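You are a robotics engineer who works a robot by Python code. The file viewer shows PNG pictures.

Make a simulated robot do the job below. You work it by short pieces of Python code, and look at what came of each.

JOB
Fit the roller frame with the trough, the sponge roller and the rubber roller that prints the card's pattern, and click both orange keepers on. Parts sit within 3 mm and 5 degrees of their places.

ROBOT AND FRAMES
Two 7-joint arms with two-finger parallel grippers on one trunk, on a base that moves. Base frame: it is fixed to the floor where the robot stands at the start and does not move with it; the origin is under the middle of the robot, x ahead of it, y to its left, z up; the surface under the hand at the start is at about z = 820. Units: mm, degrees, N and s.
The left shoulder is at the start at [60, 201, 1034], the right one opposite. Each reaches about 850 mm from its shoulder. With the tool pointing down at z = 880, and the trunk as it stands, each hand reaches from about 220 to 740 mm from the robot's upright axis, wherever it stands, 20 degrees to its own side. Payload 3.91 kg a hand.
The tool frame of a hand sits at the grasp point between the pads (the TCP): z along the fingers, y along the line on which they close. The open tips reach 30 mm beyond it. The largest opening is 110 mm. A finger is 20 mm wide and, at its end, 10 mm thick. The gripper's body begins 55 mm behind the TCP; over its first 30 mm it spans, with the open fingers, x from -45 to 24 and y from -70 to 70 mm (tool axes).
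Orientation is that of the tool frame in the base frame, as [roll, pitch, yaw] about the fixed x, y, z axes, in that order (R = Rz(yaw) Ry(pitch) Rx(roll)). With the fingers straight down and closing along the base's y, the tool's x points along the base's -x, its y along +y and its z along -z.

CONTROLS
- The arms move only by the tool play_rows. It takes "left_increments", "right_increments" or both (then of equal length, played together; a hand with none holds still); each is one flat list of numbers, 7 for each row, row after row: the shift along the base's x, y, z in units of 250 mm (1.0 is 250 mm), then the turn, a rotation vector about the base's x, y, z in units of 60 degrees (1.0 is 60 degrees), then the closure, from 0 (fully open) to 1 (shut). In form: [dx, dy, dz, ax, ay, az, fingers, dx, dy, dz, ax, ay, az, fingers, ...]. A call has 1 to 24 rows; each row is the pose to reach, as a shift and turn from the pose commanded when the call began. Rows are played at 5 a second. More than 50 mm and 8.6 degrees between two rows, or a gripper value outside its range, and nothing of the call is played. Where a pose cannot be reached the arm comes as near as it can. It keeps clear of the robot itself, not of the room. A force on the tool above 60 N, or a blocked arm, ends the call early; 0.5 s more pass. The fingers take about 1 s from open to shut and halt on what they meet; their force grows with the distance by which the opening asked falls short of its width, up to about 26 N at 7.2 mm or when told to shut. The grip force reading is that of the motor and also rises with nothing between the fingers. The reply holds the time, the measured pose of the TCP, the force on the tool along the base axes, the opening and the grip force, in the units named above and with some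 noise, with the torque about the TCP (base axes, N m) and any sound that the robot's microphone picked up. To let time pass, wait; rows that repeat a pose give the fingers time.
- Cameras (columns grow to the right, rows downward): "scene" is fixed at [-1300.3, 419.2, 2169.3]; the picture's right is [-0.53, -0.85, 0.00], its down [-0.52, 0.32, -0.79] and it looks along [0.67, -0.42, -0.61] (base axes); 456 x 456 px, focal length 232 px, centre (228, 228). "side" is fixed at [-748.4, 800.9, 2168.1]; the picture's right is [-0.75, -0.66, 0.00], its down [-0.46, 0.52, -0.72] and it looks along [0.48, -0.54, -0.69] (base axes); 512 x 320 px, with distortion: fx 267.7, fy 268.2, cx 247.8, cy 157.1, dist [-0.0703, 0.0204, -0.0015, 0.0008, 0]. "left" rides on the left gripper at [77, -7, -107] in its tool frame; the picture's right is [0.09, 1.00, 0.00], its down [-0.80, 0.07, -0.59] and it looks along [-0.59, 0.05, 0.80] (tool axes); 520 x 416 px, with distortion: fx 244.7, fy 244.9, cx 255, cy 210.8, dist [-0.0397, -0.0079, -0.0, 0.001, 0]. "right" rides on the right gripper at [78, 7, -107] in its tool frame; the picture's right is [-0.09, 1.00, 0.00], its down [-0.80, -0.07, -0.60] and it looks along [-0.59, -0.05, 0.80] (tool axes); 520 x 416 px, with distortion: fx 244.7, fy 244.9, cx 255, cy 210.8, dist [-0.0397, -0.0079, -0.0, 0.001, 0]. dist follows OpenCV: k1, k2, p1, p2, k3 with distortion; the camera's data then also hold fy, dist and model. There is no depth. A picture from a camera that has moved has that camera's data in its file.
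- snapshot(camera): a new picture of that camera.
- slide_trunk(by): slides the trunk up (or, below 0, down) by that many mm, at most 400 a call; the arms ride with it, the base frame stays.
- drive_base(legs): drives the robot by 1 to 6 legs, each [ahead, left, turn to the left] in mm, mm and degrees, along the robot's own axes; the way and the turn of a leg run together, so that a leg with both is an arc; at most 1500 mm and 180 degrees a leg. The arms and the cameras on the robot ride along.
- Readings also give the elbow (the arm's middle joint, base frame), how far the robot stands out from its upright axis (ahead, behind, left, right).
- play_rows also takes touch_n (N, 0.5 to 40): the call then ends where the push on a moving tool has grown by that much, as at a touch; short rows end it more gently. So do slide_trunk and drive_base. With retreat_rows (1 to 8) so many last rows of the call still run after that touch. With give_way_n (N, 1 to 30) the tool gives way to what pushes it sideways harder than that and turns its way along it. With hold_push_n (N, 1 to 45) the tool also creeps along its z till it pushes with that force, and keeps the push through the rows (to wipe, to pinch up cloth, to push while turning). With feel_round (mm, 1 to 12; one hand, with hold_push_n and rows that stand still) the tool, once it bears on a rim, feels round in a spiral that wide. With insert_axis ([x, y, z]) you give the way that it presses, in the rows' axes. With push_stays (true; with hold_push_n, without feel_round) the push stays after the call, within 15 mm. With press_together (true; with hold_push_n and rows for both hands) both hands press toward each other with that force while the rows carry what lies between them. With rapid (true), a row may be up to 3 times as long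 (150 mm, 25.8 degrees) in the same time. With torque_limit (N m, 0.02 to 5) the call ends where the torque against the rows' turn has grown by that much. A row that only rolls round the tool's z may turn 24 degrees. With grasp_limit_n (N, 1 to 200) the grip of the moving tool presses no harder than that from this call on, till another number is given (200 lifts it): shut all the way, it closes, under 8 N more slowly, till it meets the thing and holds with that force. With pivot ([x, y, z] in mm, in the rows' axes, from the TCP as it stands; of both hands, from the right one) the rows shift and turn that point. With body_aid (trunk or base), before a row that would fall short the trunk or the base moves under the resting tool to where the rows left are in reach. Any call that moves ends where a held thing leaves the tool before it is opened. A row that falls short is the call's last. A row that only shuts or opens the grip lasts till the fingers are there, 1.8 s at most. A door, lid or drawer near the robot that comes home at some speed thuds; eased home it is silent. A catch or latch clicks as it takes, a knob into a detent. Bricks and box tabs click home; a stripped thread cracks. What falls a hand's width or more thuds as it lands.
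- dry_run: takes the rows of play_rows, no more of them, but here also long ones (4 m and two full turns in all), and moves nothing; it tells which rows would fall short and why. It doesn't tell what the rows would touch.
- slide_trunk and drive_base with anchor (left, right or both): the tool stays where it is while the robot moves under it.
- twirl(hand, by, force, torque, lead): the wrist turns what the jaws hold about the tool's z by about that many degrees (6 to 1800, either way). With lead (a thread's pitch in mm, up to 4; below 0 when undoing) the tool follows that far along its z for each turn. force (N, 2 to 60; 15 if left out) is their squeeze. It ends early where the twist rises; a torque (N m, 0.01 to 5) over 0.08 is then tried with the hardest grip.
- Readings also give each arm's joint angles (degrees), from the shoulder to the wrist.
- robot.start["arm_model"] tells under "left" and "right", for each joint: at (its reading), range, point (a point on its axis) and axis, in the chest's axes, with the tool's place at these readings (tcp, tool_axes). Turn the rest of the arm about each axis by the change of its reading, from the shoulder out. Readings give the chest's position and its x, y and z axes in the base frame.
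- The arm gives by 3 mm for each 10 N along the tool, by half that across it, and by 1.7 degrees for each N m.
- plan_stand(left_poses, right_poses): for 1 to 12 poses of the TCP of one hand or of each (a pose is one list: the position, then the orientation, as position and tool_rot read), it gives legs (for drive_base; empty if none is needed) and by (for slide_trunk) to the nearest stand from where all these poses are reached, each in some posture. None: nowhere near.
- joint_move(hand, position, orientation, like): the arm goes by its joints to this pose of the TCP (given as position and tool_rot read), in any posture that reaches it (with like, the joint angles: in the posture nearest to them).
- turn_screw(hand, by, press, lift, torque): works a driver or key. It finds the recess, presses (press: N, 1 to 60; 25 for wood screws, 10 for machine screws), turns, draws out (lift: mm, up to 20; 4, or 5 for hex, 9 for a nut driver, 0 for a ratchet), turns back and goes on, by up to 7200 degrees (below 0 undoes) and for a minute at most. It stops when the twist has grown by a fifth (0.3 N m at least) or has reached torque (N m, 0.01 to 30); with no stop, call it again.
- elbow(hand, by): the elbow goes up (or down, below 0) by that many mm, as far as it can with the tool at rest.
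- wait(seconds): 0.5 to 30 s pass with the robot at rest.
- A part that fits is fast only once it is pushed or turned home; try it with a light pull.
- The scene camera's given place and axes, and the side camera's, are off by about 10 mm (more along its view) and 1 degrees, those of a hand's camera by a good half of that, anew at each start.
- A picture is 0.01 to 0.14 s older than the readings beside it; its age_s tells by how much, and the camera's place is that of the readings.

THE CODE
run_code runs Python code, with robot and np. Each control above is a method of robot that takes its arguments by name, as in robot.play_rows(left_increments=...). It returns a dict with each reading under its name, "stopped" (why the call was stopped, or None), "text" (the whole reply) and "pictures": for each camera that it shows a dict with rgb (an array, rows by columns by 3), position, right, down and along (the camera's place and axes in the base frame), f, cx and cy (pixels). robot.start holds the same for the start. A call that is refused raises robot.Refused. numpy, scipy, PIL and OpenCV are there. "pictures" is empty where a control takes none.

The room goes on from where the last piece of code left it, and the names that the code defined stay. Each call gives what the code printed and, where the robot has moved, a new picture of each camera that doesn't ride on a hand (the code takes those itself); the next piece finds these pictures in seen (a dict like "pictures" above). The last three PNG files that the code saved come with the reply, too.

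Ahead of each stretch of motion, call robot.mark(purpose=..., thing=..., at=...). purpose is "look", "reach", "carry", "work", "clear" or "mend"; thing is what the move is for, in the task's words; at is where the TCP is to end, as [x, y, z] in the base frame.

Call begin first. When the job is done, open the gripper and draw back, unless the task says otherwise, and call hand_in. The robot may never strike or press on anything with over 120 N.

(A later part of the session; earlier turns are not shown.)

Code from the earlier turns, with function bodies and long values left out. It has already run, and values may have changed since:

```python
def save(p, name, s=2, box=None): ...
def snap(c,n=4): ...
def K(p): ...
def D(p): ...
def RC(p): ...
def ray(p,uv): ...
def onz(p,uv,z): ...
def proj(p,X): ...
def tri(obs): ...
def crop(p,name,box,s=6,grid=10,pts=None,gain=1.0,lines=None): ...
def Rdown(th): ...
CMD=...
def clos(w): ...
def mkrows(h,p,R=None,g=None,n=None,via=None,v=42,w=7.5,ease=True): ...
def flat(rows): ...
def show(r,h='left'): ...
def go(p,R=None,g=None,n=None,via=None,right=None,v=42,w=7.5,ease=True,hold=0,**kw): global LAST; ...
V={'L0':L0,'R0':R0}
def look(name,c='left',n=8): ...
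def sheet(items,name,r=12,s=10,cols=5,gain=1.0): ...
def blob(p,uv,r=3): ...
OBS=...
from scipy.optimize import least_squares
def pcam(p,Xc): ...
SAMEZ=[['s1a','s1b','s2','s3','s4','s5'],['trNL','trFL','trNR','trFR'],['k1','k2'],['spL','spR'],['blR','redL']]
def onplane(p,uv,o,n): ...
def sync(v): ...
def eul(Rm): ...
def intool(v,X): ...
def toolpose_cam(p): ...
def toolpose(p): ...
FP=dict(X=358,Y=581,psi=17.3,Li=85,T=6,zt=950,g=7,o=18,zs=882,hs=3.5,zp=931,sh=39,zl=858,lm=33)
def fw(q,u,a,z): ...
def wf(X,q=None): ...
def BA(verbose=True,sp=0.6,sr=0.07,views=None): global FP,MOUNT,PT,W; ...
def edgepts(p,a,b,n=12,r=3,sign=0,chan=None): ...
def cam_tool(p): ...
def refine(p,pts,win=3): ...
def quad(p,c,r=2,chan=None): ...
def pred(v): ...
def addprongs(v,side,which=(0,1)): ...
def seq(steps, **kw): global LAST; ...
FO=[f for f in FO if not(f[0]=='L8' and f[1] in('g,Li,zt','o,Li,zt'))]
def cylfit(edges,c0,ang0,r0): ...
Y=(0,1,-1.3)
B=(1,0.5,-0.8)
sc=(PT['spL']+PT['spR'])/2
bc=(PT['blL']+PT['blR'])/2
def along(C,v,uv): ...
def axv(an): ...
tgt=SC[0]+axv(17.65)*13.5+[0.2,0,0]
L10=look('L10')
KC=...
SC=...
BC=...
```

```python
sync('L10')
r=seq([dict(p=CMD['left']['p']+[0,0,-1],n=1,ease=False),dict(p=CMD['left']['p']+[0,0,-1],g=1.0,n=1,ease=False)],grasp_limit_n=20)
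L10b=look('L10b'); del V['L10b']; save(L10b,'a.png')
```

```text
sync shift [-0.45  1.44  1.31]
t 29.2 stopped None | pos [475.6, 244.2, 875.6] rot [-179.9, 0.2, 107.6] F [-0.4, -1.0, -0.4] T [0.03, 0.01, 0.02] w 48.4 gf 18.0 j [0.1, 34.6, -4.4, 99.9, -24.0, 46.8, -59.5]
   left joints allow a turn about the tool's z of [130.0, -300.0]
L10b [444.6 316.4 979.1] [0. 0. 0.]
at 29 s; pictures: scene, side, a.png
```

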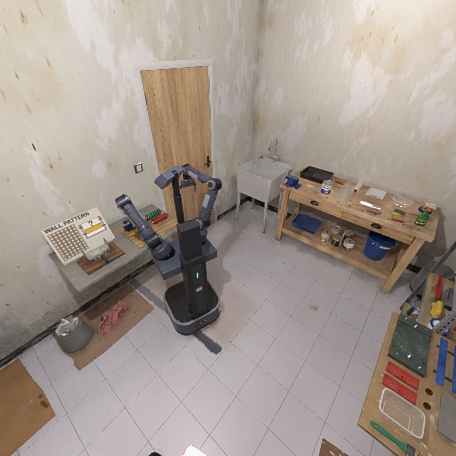

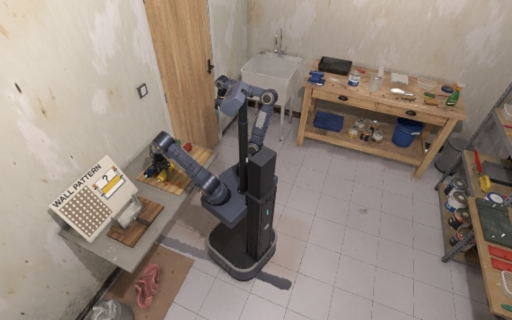

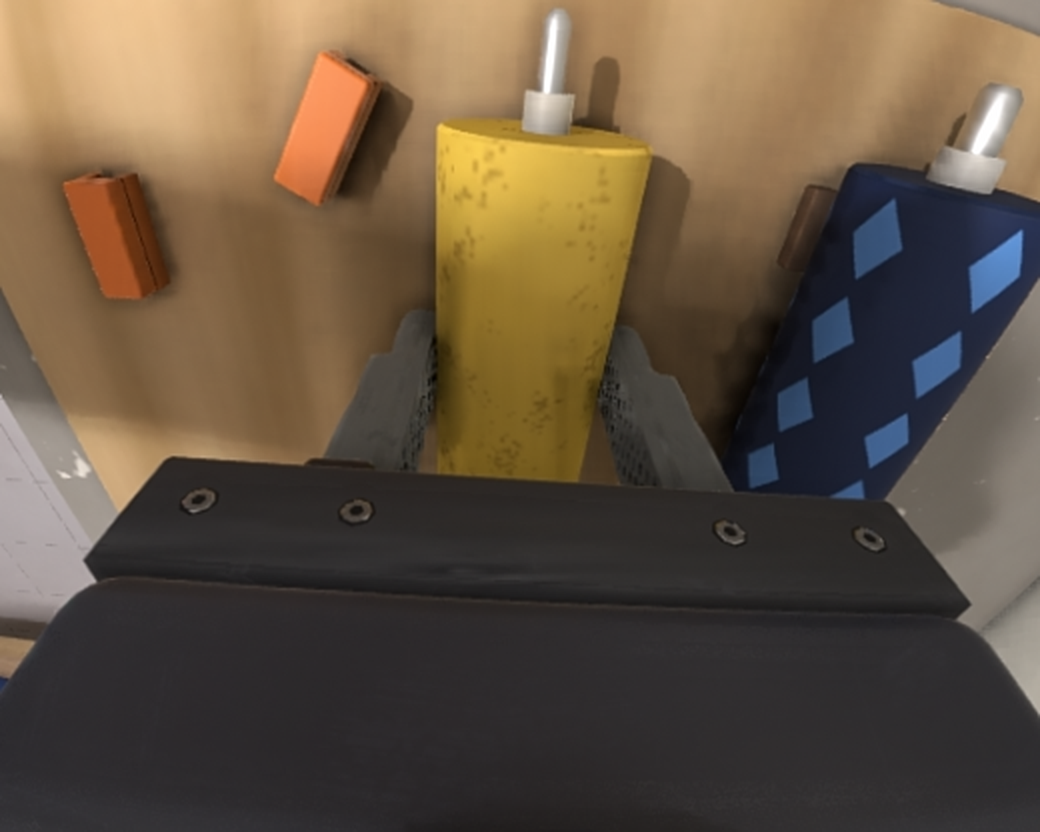

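```python
def carry_roller(aoff,zend):
    p0=CMD['left']['p']; e=fw(FP,0,aoff,zend)
    via=[p0+[0,0,150],np.r_[p0[:2],1060],fw(FP,0,aoff-30,1050),fw(FP,0,aoff,1050),fw(FP,0,aoff,1030)]
    rows,_=mkrows('left',e,via=via)
    for q in rows:
        f=wf(p0+250*np.array(q[:3]))
        if -195<f[1]<aoff-7: assert f[2]-52>FP['zt']+10,f
    print(np.array([wf(p0+250*np.array(q[:3])) for q in rows]).round(0).tolist())
    return go(e,Rdown(-72.4),via=via)
robot.mark(purpose='carry',thing='sponge roller',at=[float(x) for x in fw(FP,0,15,903)])
r=carry_roller(15,984)
L11=look('L11'); save(L11,'a.png'); crop(L11,'b.png',(205,0,335,80),9)
```

```text
[[5.0, -363.0, 888.0], [5.0, -362.0, 907.0], [5.0, -360.0, 932.0], [5.0, -353.0, 962.0], [4.0, -335.0, 990.0], [4.0, -305.0, 1012.0], [3.0, -268.0, 1026.0], [3.0, -228.0, 1035.0], [2.0, -187.0, 1041.0], [2.0, -146.0, 1044.0], [1.0, -107.0, 1045.0], [1.0, -69.0, 1043.0], [1.0, -35.0, 1040.0], [0.0, -6.0, 1033.0], [0.0, 12.0, 1016.0], [0.0, 15.0, 997.0], [-0.0, 15.0, 984.0]]
t 33.3 stopped None | pos [356.5, 603.1, 983.6] rot [-179.8, 0.1, 107.7] F [0.0, 0.2, 0.0] T [0.01, -0.01, 0.0] w 48.4 gf 17.6 j [37.7, 22.7, -14.6, 73.1, -7.4, 69.7, -121.2]
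   left joints allow a turn about the tool's z of [50.0, -330.0]
L11 [ 327.   674.7 1088.8] [0. 0. 0.]
at 33 s; pictures: scene, side, a.png, b.png
```

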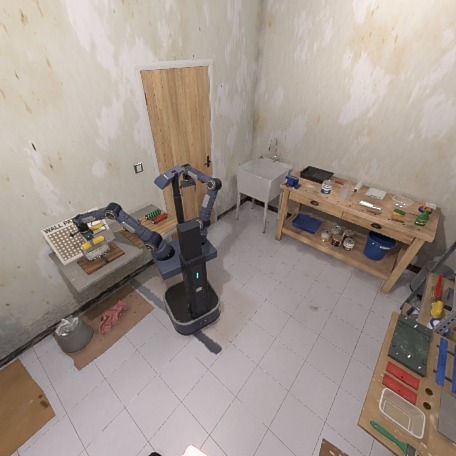

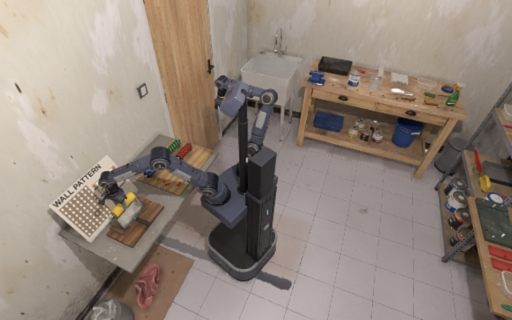

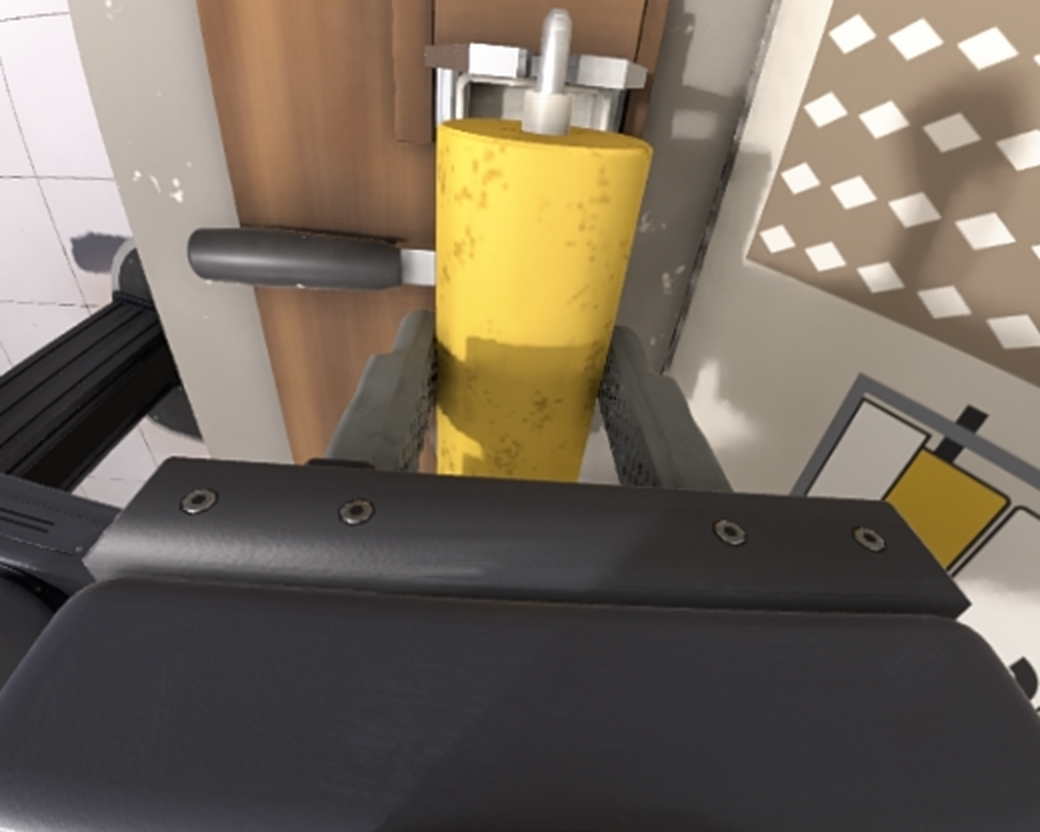

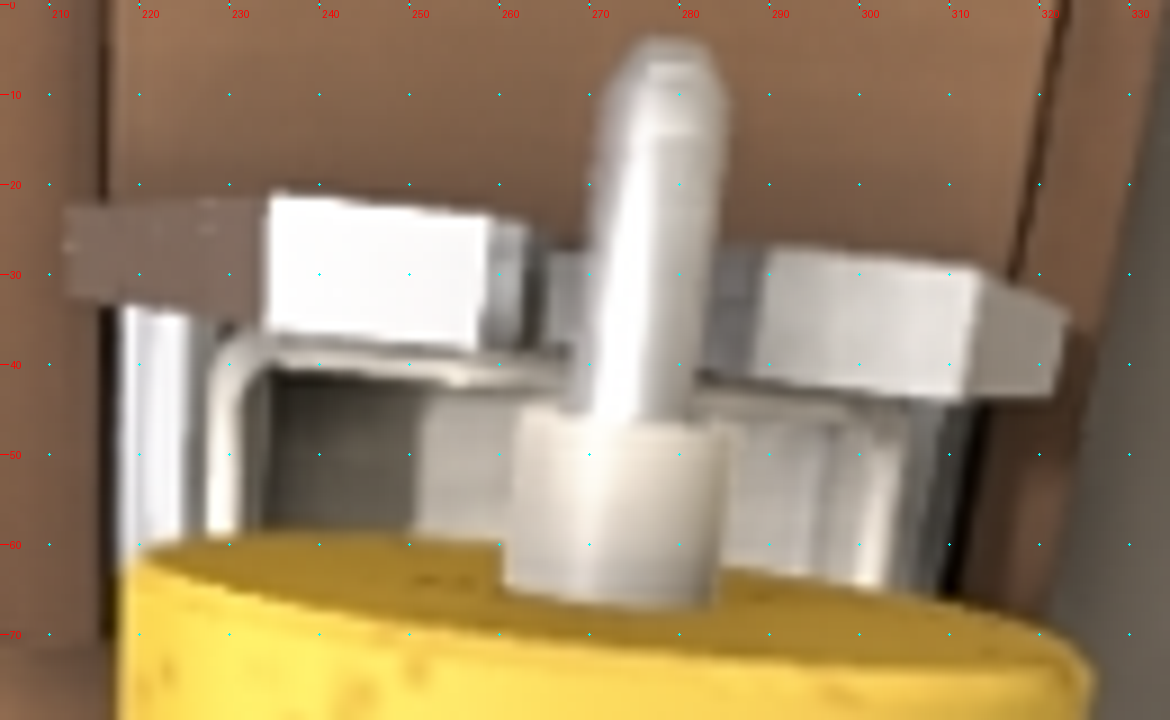

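```python
def addcard(v,ks=(('d1',11),('d2',13),('hspot',2))):
    for k,rr in ks:
        OBS[k][v]=tuple(blob(V[v],proj(pred(v),PT[k])[0],rr))
addcard('L11')
FO+=[('L11','-o,Li+T,zt',(234.4,20.6)),('L11','-g,Li+T,zt',(258.9,23.1)),('L11','-g,Li,zt',(257.7,38.6)),('L11','-o,Li,zt',(234,36.2)),('L11','g,Li+T,zt',(289.7,26.4)),('L11','o,Li+T,zt',(313.6,29.2)),('L11','o,Li,zt',(311.5,43.8)),('L11','g,Li,zt',(288,41.4))]
BA(False,views=['L11'])
ct=cam_tool(L11)
def held_axis(p,ch,r,edges):
    ct=cam_tool(p); Dd=np.array([ray(ct,e) for a,b in edges for e in edgepts(p,a,b,10,2.5,chan=ch)]); O=ct['position']
    def f(x):
        ax=np.array([1,x[2],x[3]]); c=np.array([0,x[0],x[1]]); n=np.cross(Dd,ax); n/=np.linalg.norm(n,axis=1)[:,None]; return np.abs(n@(O-c))-r
    s=least_squares(f,[0,24,0,0],loss='soft_l1',f_scale=.2); print('y,z',s.x[:2],'slopes deg',np.degrees(s.x[2:]),'rms',s.fun.std()); return s.x
for p in (L10,L10b,L11): hx=held_axis(p,Y,25.35,[((218,70),(219,230)),((323.5,88),(290.5,232))])
w=W['L11']
cl=(onz(ct,(261.8,44.6),24)+onz(ct,(286.7,47.2),24))/2; print('collar',cl,'tip',onz(ct,(279,4),24))
for x in (cl[0],cl[0]-166): print(wf(w['pt']+w['Rt']@np.array([x,hx[0]+hx[2]*x,hx[1]+hx[3]*x])))
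```

```text
cost 104.1 mountL [-5.08 -1.88 -0.96 -0.01  0.1  -0.18] sd [0.54 0.28 1.12 0.07 0.07 0.06] fing [-0.37  0.5  -0.16] ferr 0.5
frame X=360.64(0.37) Y=589.54(0.49) psi=17.60(0.09) Li=84.00(0.19) T=6.23(0.05) zt=945.68(1.18) g=7.47(0.04) o=19.21(0.08) zs=875.94(1.23) hs=3.42(0.06) zp=926.31(1.25) sh=38.98(0.51) zl=850.42(1.37) lm=34.84(0.27)
frame outl [('L4', 'sh,-Li,zs', [0.7, 1.6]), ('L0', '-sh,Li,zs', [0.1, 1.6]), ('L0', '-hs,-Li-T,zs', [-0.1, -0.8])] lips [-0.04  0.21 -0.07  0.13  0.47  0.49 -0.06 -0.69]
L11 [-0.13 -0.38  0.13 -0.   -0.02  0.02] tool [356.55 602.68 982.95] [ -0.13  -0.15 -72.34] frame [  0.07  13.76 982.95] []
y,z [-0.13 25.48] slopes deg [ 0.14 -0.69] rms 0.31471645686928434
y,z [ 0.18 24.14] slopes deg [0.17 0.8 ] rms 0.3165423108809455
y,z [-0.03 23.93] slopes deg [ 0.17 -0.14] rms 0.3017834131804615
collar [68.2   0.23 24.  ] tip [83.68  0.28 24.  ]
[  0.12  81.9  959.01]
[ -0.19 -84.1  959.05]
at 33 s; pictures: none, as the robot has not moved
```

```python
sync('L11')
r=seq([dict(p=fw(FP,0.1,14.85,979),n=1,ease=False),dict(p=fw(FP,0.2,14.85,899),n=16,ease=False)],touch_n=4)
L12=look('L12'); save(L12,'a.png'); crop(L12,'b.png',(190,0,390,90),6); print(wf(toolpose(L12)[0]))
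hx=held_axis(L12,Y,25.35,[((218,70),(219,230)),((323.5,88),(290.5,232))])
```

```text
sync shift [ 0.49 -1.07 -1.05]
t 37.5 stopped stopped in row 17 (left hand): the force on the tool changed by as much as was asked; the commanded pose now lies on the row's line, as far along as the tool got | pos [357.2, 604.1, 904.5] rot [-179.9, 0.1, 107.7] F [-1.1, 0.0, 0.3] T [-0.02, -0.02, 0.0] w 48.4 gf 18.3 j [39.4, 29.0, -16.0, 78.1, -5.1, 58.1, -122.7]
   left joints allow a turn about the tool's z of [60.0, -330.0]
   stopped in row 17 (left hand) the force on the tool changed by as much as was asked; the commanded pose now lies on the row's line, as far along as the tool got
L12 [ 326.3  675.3 1008.8] [0. 0. 0.]
[  0.66  14.88 903.25]
y,z [ 0.1  22.71] slopes deg [ 0.26 -0.67] rms 0.2698844712305837
at 37 s; pictures: scene, side, a.png, b.png
```

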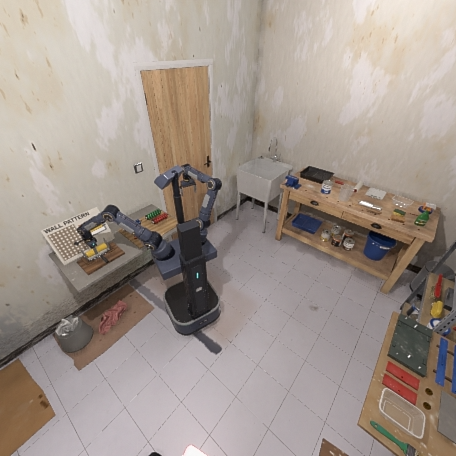

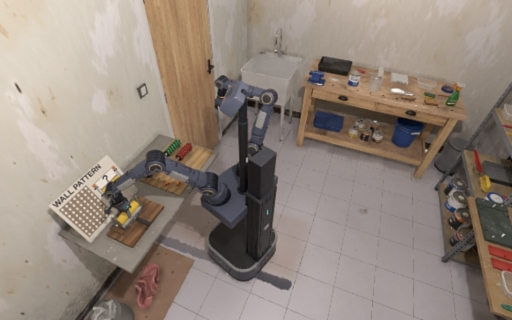

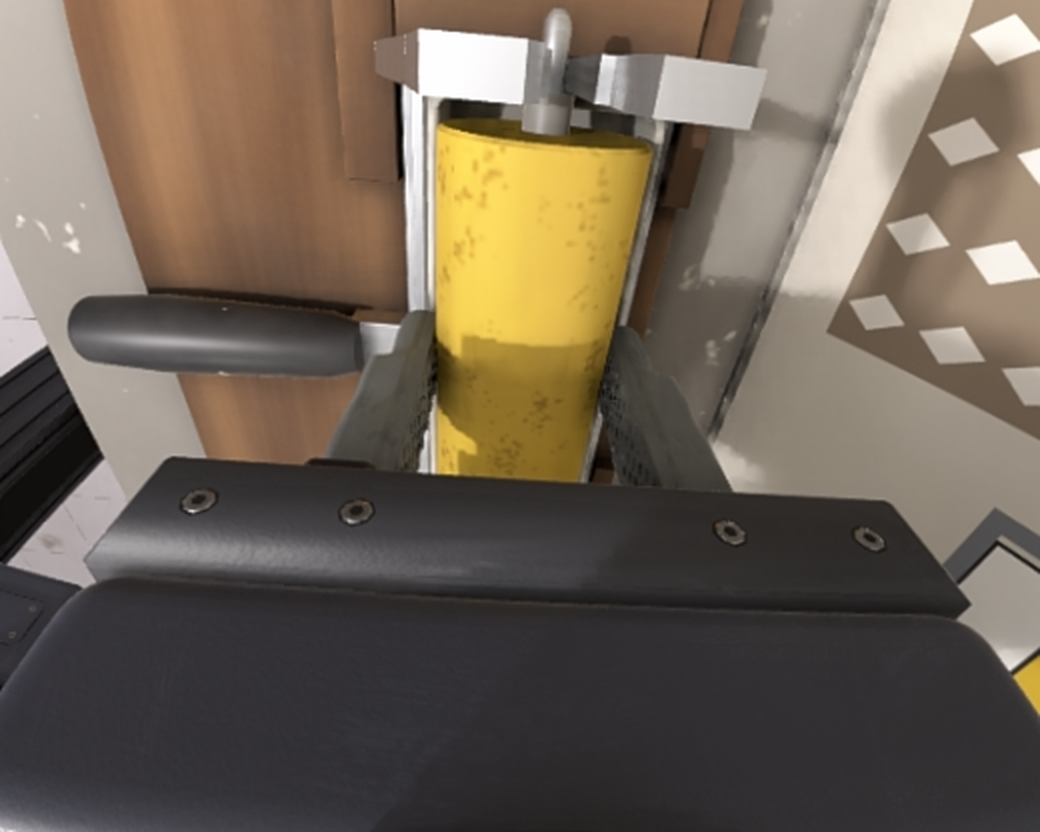

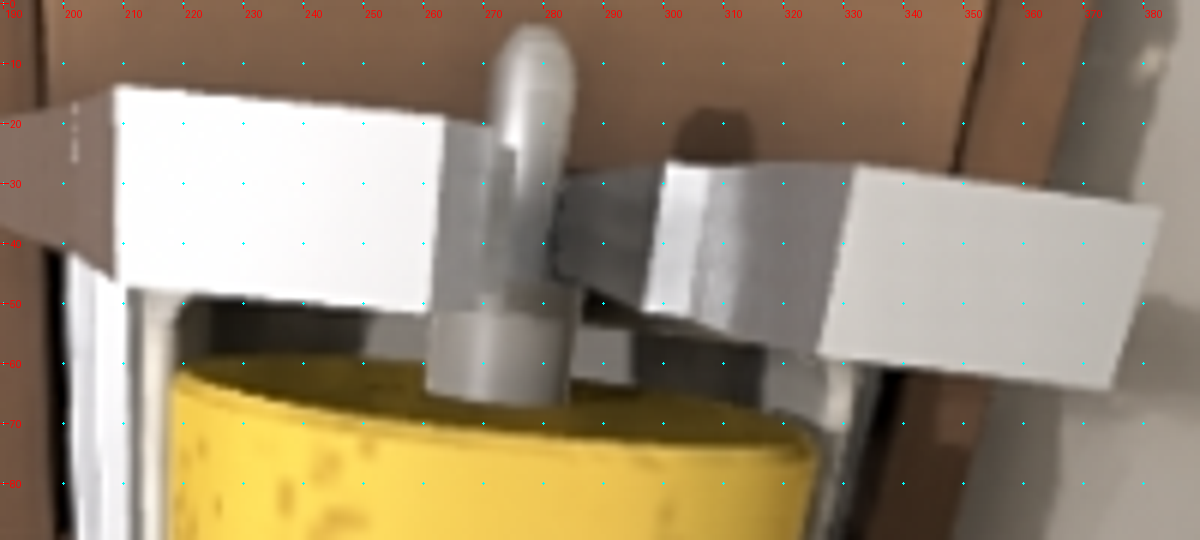

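```python
FO+=[('L12',e,q) for e,q in zip(['-o,Li,zt','-g,Li,zt','-g,Li+T,zt','-o,Li+T,zt','g,Li,zt','o,Li,zt','o,Li+T,zt','g,Li+T,zt'],[(208.7,46.7),(260.8,51.6),(263.7,18.7),(208.3,13.4),(325.8,58.4),(374.6,64.4),(383.3,34),(332.3,26.7)])]
addcard('L12',(('d1',17),('d2',19)))
BA(False,views=['L12']); sync('L12'); CMD['left']['R']=Rdown(-72.35)
robot.mark(purpose='clear',thing='sponge roller',at=[float(x) for x in fw(FP,0,10,995)])
r=seq([dict(p=CMD['left']['p'],g=clos(68),n=1,ease=False),dict(p=fw(FP,0,10,995),via=[fw(FP,0,15,960)],n=5)])
L13=look('L13'); save(L13,'a.png')
```

```text
cost 314.3 mountL [-5.   -1.93 -0.98  0.02  0.08 -0.2 ] sd [0.54 0.28 1.12 0.07 0.07 0.06] fing [-0.36  0.52 -0.16] ferr 0.49
frame X=360.71(0.36) Y=589.58(0.49) psi=17.59(0.09) Li=84.00(0.19) T=6.20(0.04) zt=945.82(1.17) g=7.48(0.04) o=19.22(0.08) zs=876.07(1.22) hs=3.41(0.06) zp=926.45(1.24) sh=38.99(0.51) zl=850.60(1.36) lm=34.83(0.27)
frame outl [('L4', 'sh,-Li,zs', [0.7, 1.6]), ('L0', '-sh,Li,zs', [0.2, 1.6]), ('L0', '-hs,-Li-T,zs', [-0.0, -0.8])] lips [-0.04  0.21 -0.08  0.13  0.44  0.5  -0.05 -0.68]
L12 [-0.74 -0.03  0.01 -0.07 -0.11 -0.08] tool [356.03 603.9  903.26] [ -0.    -0.23 -72.38] frame [ -0.13  15.07 903.26] [('d1', [19.6, 20.7]), ('d2', [-2.0, 0.4])]
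sync shift [-1.17 -0.2  -1.24]
t 39.6 stopped None | pos [360.0, 598.8, 996.5] rot [-179.8, 0.1, 107.7] F [0.0, 0.1, -0.5] T [-0.01, -0.02, 0.04] w 67.4 gf 0.0 j [36.0, 21.8, -15.8, 72.5, -7.3, 71.3, -120.9]
   left joints allow a turn about the tool's z of [60.0, -330.0]
L13 [ 327.9  671.6 1100.6] [0. 0. 0.]
at 40 s; pictures: scene, side, a.png
```

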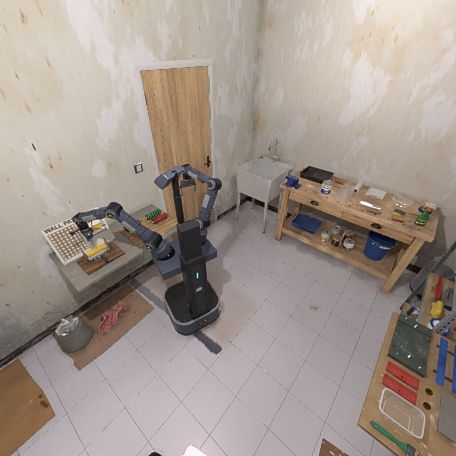

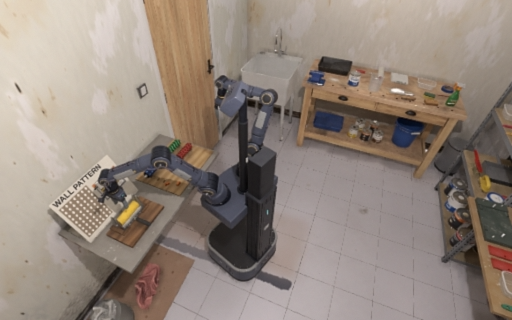

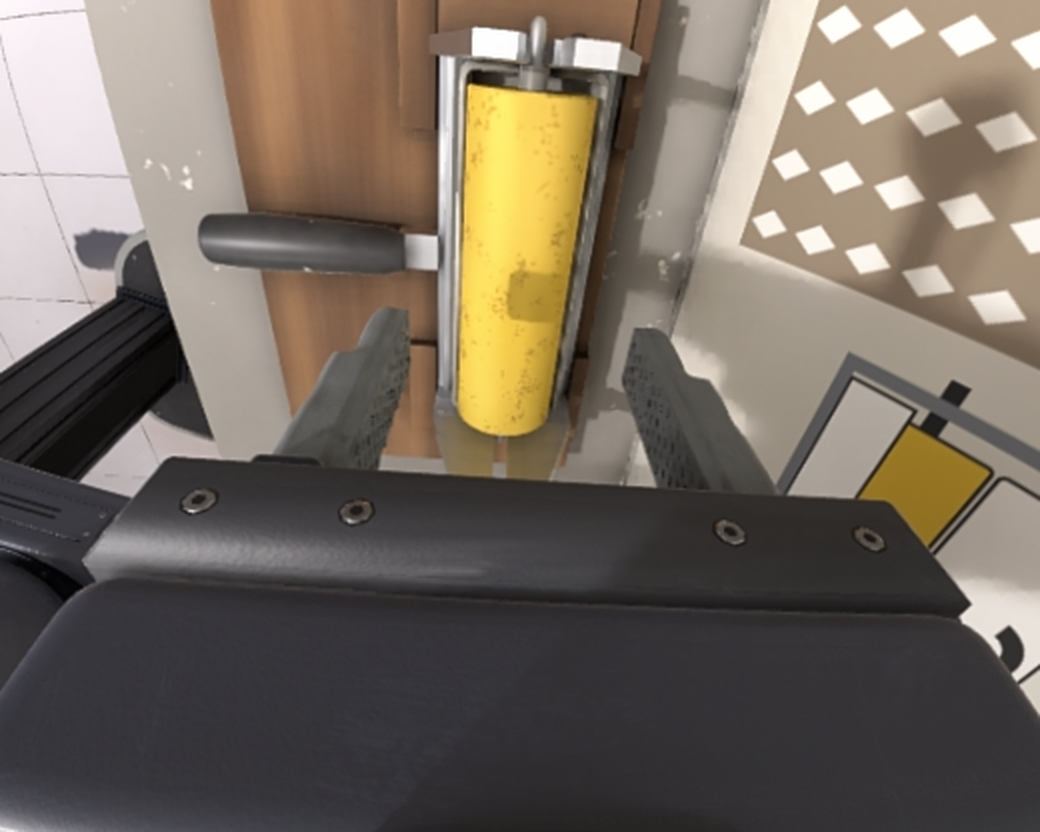

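```python
del OBS['d1']['L12'], OBS['d2']['L12']
addcard('L13'); FO+=[f for f in addprongs('L13',1) if '+T' in f[1]]
BA(False,views=['L12','L13'])
C=cylfit([('L13',(233.5,50),(229,200),Y),('L13',(298,55),(275.5,200),Y)],fw(FP,0,0,879),17.6,25.35)
circ=lambda a,z,r:[fw(FP,r*np.cos(t),a,z+r*np.sin(t)) for t in np.linspace(0,2*np.pi,40)]
crop(L13,'a.png',(200,0,340,245),4,lines=[proj(W['L13'],circ(a,879,25.3)) for a in(-74.5,74.5)])
tgt=BC[0]+axv(17.6)*14; tgt[2]=871.5
via=[fw(FP,15,-170,1020),np.r_[tgt[:2],1030],np.r_[tgt[:2],1000],np.r_[tgt[:2],950]]
sync('L13'); rows,_=mkrows('left',tgt,via=via); print(np.array([wf(CMD['left']['p']+250*np.array(q[:3])) for q in rows]).round(0).tolist())
print(robot.dry_run(left_increments=flat(rows))['text'])
```

```text
cost 122.9 mountL [-5.1  -1.89 -0.89 -0.    0.1  -0.2 ] sd [0.54 0.27 1.11 0.07 0.07 0.06] fing [-0.37  0.48 -0.16] ferr 0.5
frame X=360.84(0.34) Y=589.52(0.48) psi=17.58(0.08) Li=84.01(0.18) T=6.20(0.04) zt=945.64(1.16) g=7.48(0.04) o=19.22(0.08) zs=875.89(1.21) hs=3.42(0.06) zp=926.28(1.24) sh=38.99(0.50) zl=850.39(1.35) lm=34.84(0.27)
frame outl [('L4', 'sh,-Li,zs', [0.7, 1.6]), ('L0', '-sh,Li,zs', [0.1, 1.6]), ('L0', '-hs,-Li-T,zs', [-0.0, -0.8])] lips [-0.05  0.2  -0.06  0.14  0.45  0.5  -0.06 -0.69]
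L12 [-0.63  0.08 -0.24 -0.   -0.01  0.  ] tool [356.15 604.01 903.02] [ -0.08  -0.13 -72.3 ] frame [ -0.1   15.23 903.02] []
L13 [-0.56 -0.04  0.3   0.02 -0.04  0.02] tool [358.26 599.22 995.52] [ -0.18  -0.19 -72.3 ] frame [  0.47  10.03 995.52] [('d1', [2.4, 1.3])]
cyl [ 353.41  587.12 1103.21] ang 17.870356648033088 r 3.8417881554221997e-07 res [-0. -0.] [0. 0.]
sync shift [0.57 0.11 0.52]
[[2.0, -3.0, 997.0], [4.0, -23.0, 1000.0], [8.0, -49.0, 1003.0], [14.0, -80.0, 1006.0], [22.0, -114.0, 1009.0], [32.0, -151.0, 1012.0], [43.0, -190.0, 1014.0], [56.0, -230.0, 1014.0], [70.0, -269.0, 1012.0], [85.0, -307.0, 1006.0], [98.0, -339.0, 991.0], [106.0, -358.0, 962.0], [108.0, -363.0, 931.0], [109.0, -364.0, 905.0], [109.0, -364.0, 885.0], [109.0, -364.0, 872.0]]
every row is in reach
at 40 s; pictures: scene, side, a.png
```

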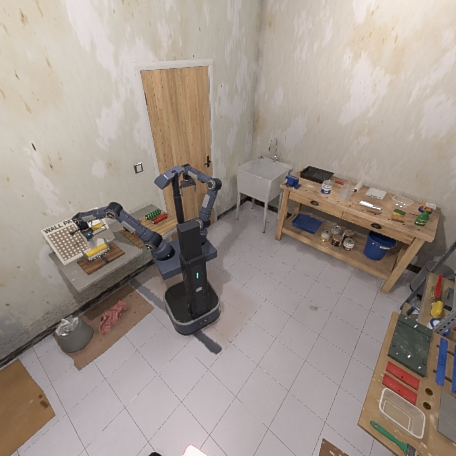

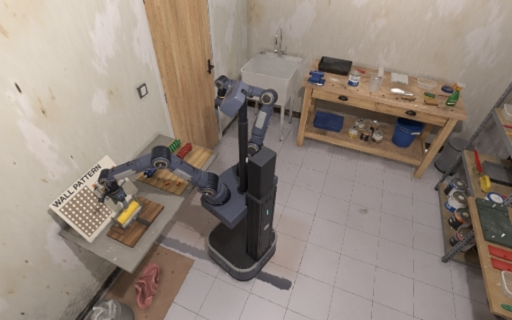

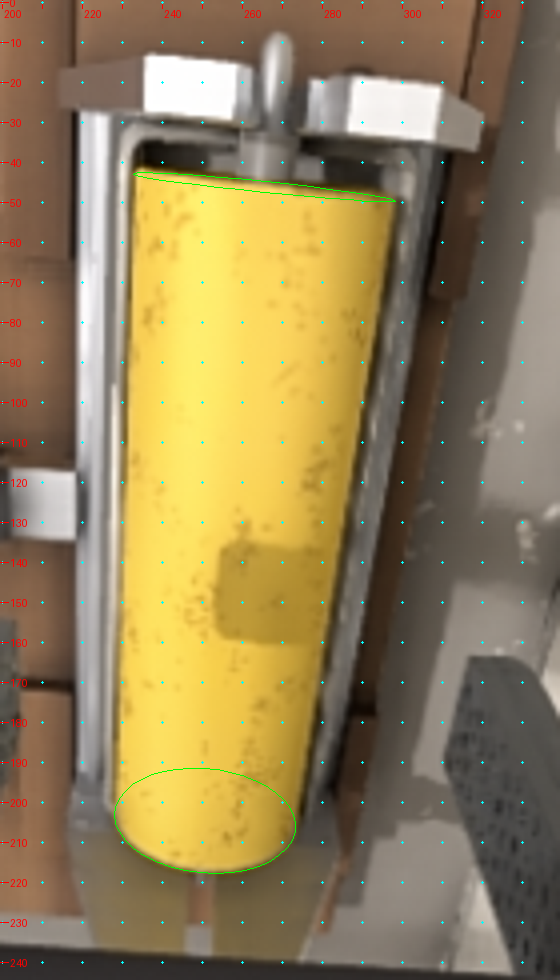

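```python
del OBS['d1']['L13']
robot.mark(purpose='reach',thing='rubber roller with the diamond pattern',at=[float(x) for x in tgt])
r=go(tgt,Rdown(-72.4),g=clos(72),via=via,n=18)
L14=look('L14'); save(L14,'a.png'); print(tgt,toolpose(L14)[0]); crop(L14,'b.png',(205,0,345,90),8,gain=1.2)
```

```text
t 43.6 stopped None | pos [574.4, 274.9, 870.8] rot [-179.8, 0.0, 107.7] F [-0.1, 1.0, -0.1] T [0.02, 0.01, -0.01] w 70.7 gf 0.0 j [2.3, 47.6, -6.4, 73.7, -17.8, 57.9, -69.5]
   left joints allow a turn about the tool's z of [120.0, -280.0]
L14 [543.9 346.2 976.2] [0. 0. 0.]
[574.46 275.55 871.5 ] [574.01 274.86 870.  ]
at 44 s; pictures: scene, side, a.png, b.png
```

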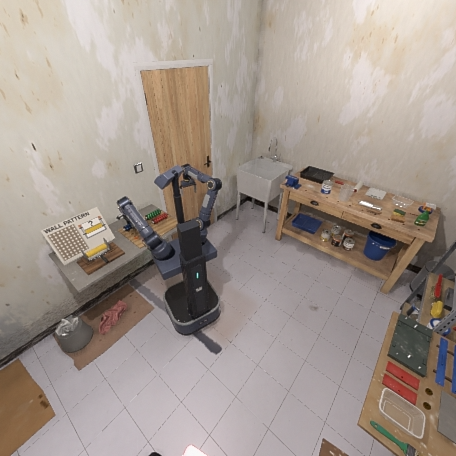

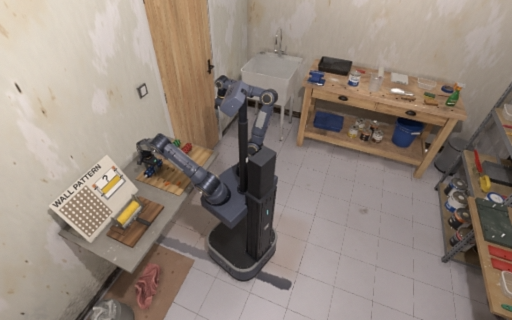

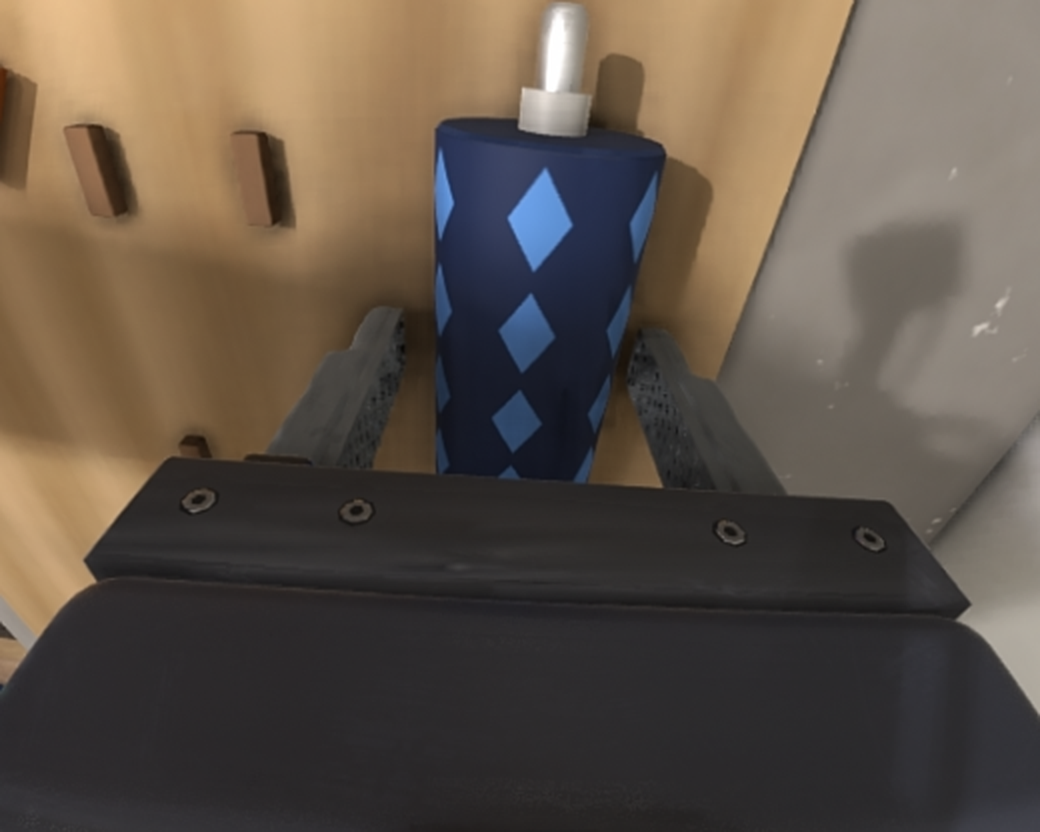

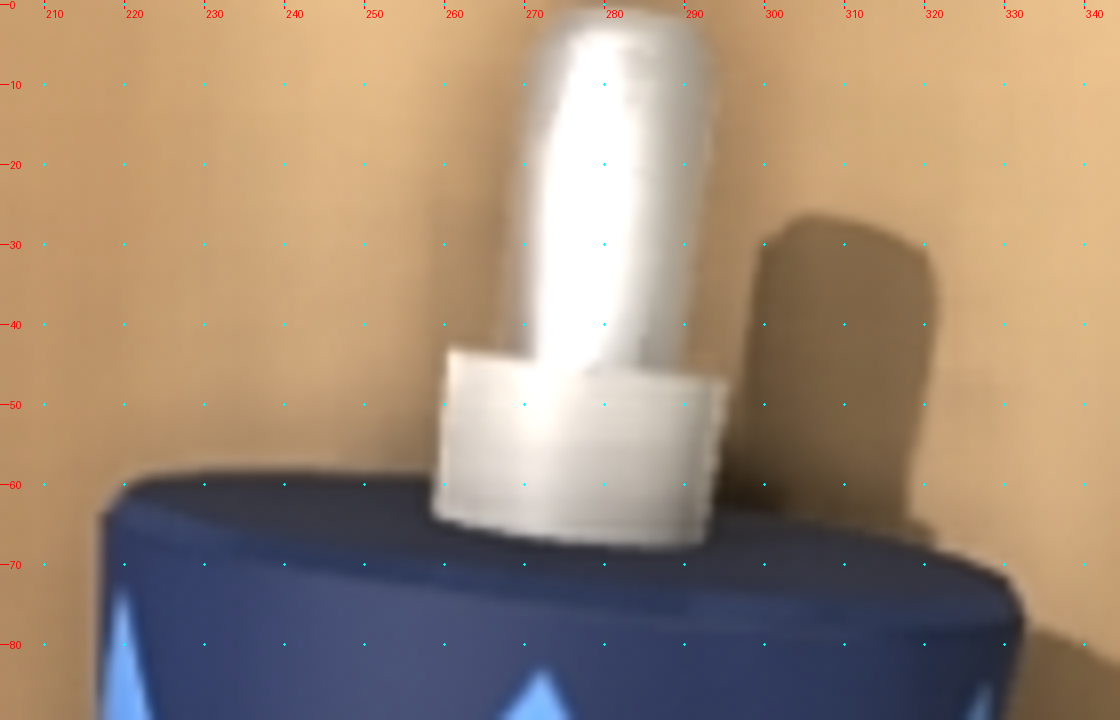

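```python
EB=[((217,70),(217.5,230)),((331,88),(295,232))]
hx=held_axis(L14,B,25.6,EB)
CMD['left']['p']=(toolpose(L14)[0]+tgt)/2
r=go(CMD['left']['p'],g=1.0,n=1,ease=False,grasp_limit_n=200)
assert 46<r['left_gripper_width']<54
L14b=look('L14b'); del V['L14b']; hx=held_axis(L14b,B,25.6,EB)
ct=cam_tool(L14); cl=(onz(ct,(260.4,42.9),hx[1])+onz(ct,(295.3,47),hx[1]))/2; print(cl)
robot.mark(purpose='carry',thing='rubber roller with the diamond pattern',at=[float(x) for x in fw(FP,0,14.5,949)])
r=carry_roller(83-cl[0],981)
L15=look('L15'); save(L15,'a.png'); crop(L15,'b.png',(205,0,335,80),9); hx=held_axis(L15,B,25.6,EB)
```

```text
y,z [ 0.97 15.99] slopes deg [ 0.09 -0.44] rms 0.20006813207292362
t 44.8 stopped None | pos [576.7, 274.9, 871.7] rot [179.9, 0.3, 107.7] F [2.3, 0.1, 2.8] T [-0.05, -0.01, -0.01] w 50.3 gf 26.1 j [2.3, 47.4, -6.4, 73.9, -17.8, 57.5, -69.5]
   left_mean force [1.22, 0.32, 0.84]
   right_mean force [-0.08, 0.1, 0.05]
   left joints allow a turn about the tool's z of [120.0, -280.0]
L14b [544.5 346.7 977.9] [0. 0. 0.]
y,z [-0.07 16.27] slopes deg [ 0.38 -0.2 ] rms 0.13508651714345835
[68.88  1.21 16.27]
[[109.0, -364.0, 883.0], [108.0, -364.0, 902.0], [108.0, -362.0, 926.0], [106.0, -356.0, 954.0], [101.0, -341.0, 982.0], [93.0, -315.0, 1004.0], [83.0, -282.0, 1020.0], [72.0, -245.0, 1030.0], [61.0, -207.0, 1037.0], [50.0, -169.0, 1042.0], [39.0, -131.0, 1044.0], [28.0, -94.0, 1044.0], [19.0, -60.0, 1042.0], [10.0, -29.0, 1038.0], [4.0, -2.0, 1030.0], [0.0, 12.0, 1012.0], [0.0, 14.0, 993.0], [0.0, 14.0, 981.0]]
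t 48.8 stopped None | pos [357.1, 603.8, 981.6] rot [-180.0, 0.3, 107.7] F [0.3, 0.6, -1.9] T [0.02, 0.0, -0.02] w 50.3 gf 25.7 j [37.6, 22.7, -15.0, 73.2, -7.1, 69.3, -121.4]
   left joints allow a turn about the tool's z of [50.0, -330.0]
L15 [ 326.4  676.1 1086.3] [0. 0. 0.]
y,z [-0.11 16.25] slopes deg [ 0.44 -0.07] rms 0.5536946320463779
at 49 s; pictures: scene, side, a.png, b.png
```

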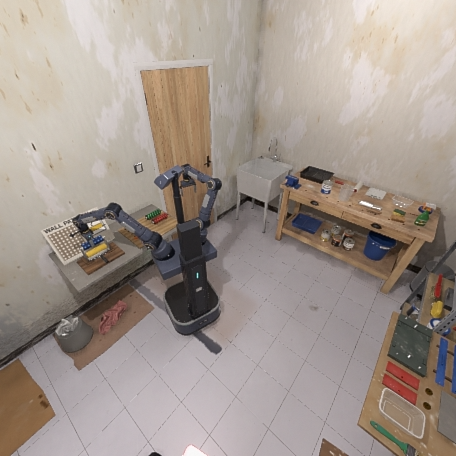

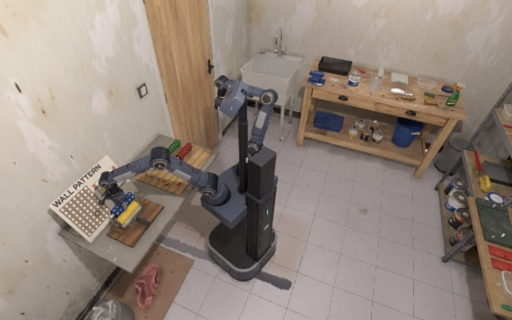

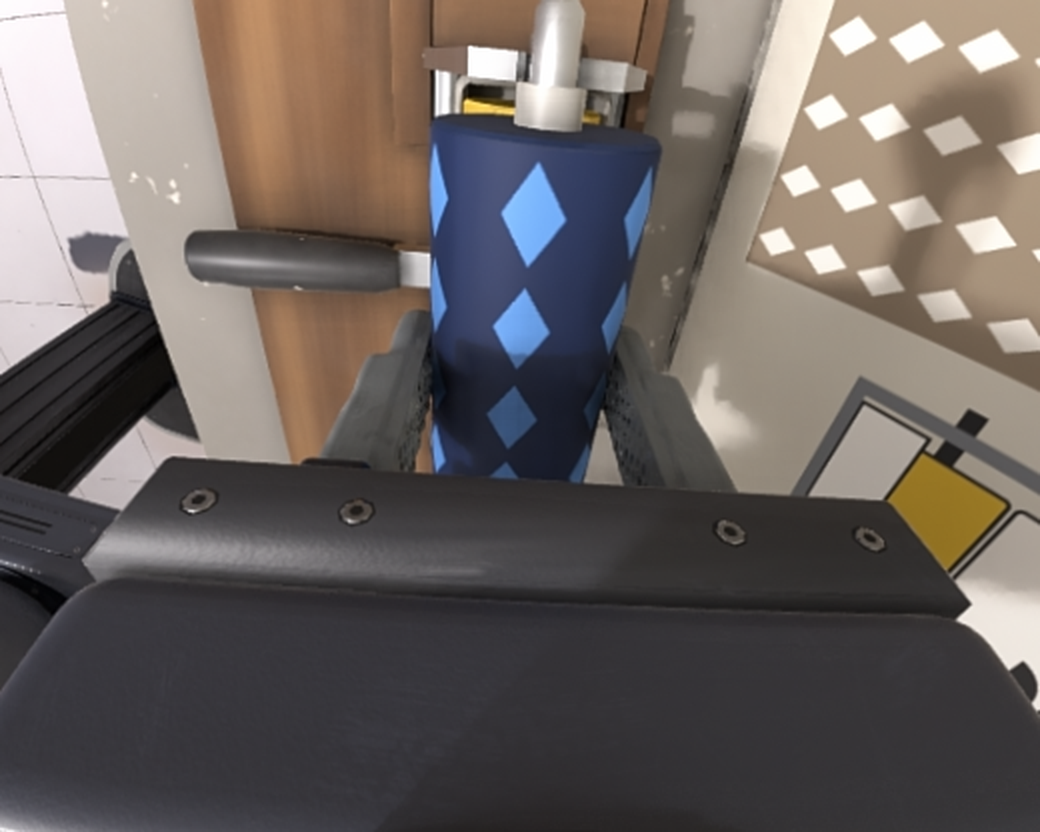

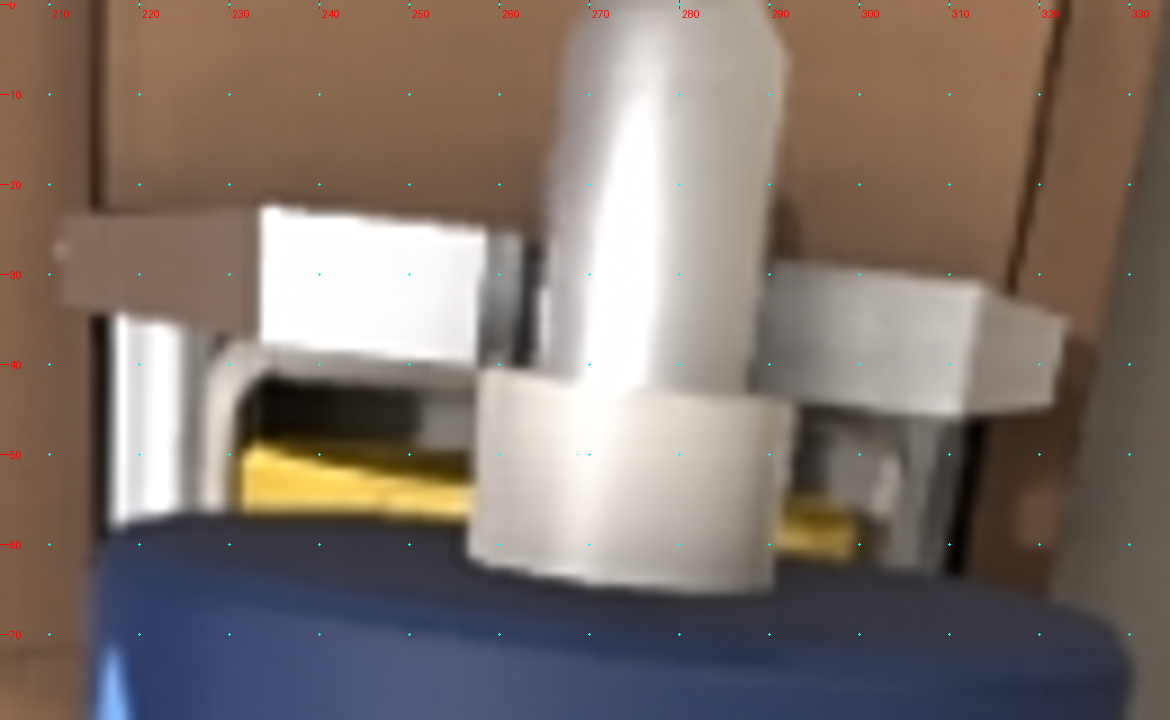

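```python
addcard('L15',(('d2',13),('hspot',2)))
FO+=[('L15',e,q) for e,q in zip(['-o,Li,zt','-g,Li,zt','-g,Li+T,zt','-o,Li+T,zt','o,Li,zt','o,Li+T,zt'],[(233.4,37.8),(257.4,40.2),(258.8,24.9),(233.5,22.2),(311.6,46),(313.9,31.1)])]
BA(False,views=['L15']); w=W['L15']
hx=held_axis(L15,B,25.6,[((214.5,70),(216,150)),((329,88),(313,152))]); hx=held_axis(L14b,B,25.6,[((214.5,70),(216,235)),((329,88),(293,235))])
ct=cam_tool(L15); cl=(onz(ct,(257.8,40.3),hx[1])+onz(ct,(293,44.2),hx[1]))/2; print(cl)
for x in (cl[0],cl[0]-166): print(wf(w['pt']+w['Rt']@np.array([x,hx[0]+hx[2]*x,hx[1]+hx[3]*x])))
```

```text
cost 110.2 mountL [-5.1  -1.89 -0.89 -0.    0.1  -0.2 ] sd [0.53 0.27 1.11 0.07 0.07 0.06] fing [-0.37  0.48 -0.16] ferr 0.5
frame X=360.87(0.33) Y=589.57(0.47) psi=17.57(0.08) Li=84.03(0.18) T=6.20(0.04) zt=945.64(1.16) g=7.48(0.04) o=19.23(0.07) zs=875.88(1.21) hs=3.42(0.06) zp=926.27(1.24) sh=39.00(0.50) zl=850.38(1.35) lm=34.84(0.27)
frame outl [('L4', 'sh,-Li,zs', [0.7, 1.6]), ('L0', '-sh,Li,zs', [0.1, 1.6]), ('L0', '-hs,-Li-T,zs', [-0.0, -0.8])] lips [-0.04  0.21 -0.06  0.12  0.46  0.51 -0.06 -0.7 ]
L15 [-0.22 -0.53  0.31 -0.01 -0.    0.03] tool [356.68 603.6  980.93] [  0.    -0.28 -72.24] frame [  0.24  14.65 980.93] []
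y,z [-0.26 16.55] slopes deg [ 0.17 -0.85] rms 0.18449195938326568
y,z [-0.15 16.28] slopes deg [ 0.08 -0.42] rms 0.3784842939818476
[69.77  0.05 16.28]
[ -0.05  84.33 964.82]
[  0.27 -81.67 964.41]
at 49 s; pictures: none, as the robot has not moved
```

```python
sync('L15')
r=seq([dict(p=fw(FP,0.1,13.2,976),n=1,ease=False),dict(p=fw(FP,0.2,13.2,942),n=7,ease=False)],touch_n=4.5)
L16=look('L16'); save(L16,'a.png'); crop(L16,'b.png',(200,0,360,80),7); print(wf(toolpose(L16)[0]))
```

```text
sync shift [ 0.11  0.62 -0.07]
t 51.1 stopped stopped in row 8 (left hand): the force on the tool changed by as much as was asked; the commanded pose now lies on the row's line, as far along as the tool got | pos [357.5, 601.5, 949.0] rot [-179.9, 0.3, 107.6] F [0.0, -0.5, -1.4] T [0.0, -0.02, 0.01] w 50.3 gf 26.7 j [38.5, 24.8, -14.8, 76.0, -6.7, 64.4, -121.5]
   left joints allow a turn about the tool's z of [60.0, -330.0]
   stopped in row 8 (left hand) the force on the tool changed by as much as was asked; the commanded pose now lies on the row's line, as far along as the tool got
L16 [ 327.4  672.9 1055.2] [0. 0. 0.]
[  0.39  12.12 948.86]
at 51 s; pictures: scene, side, a.png, b.png
```

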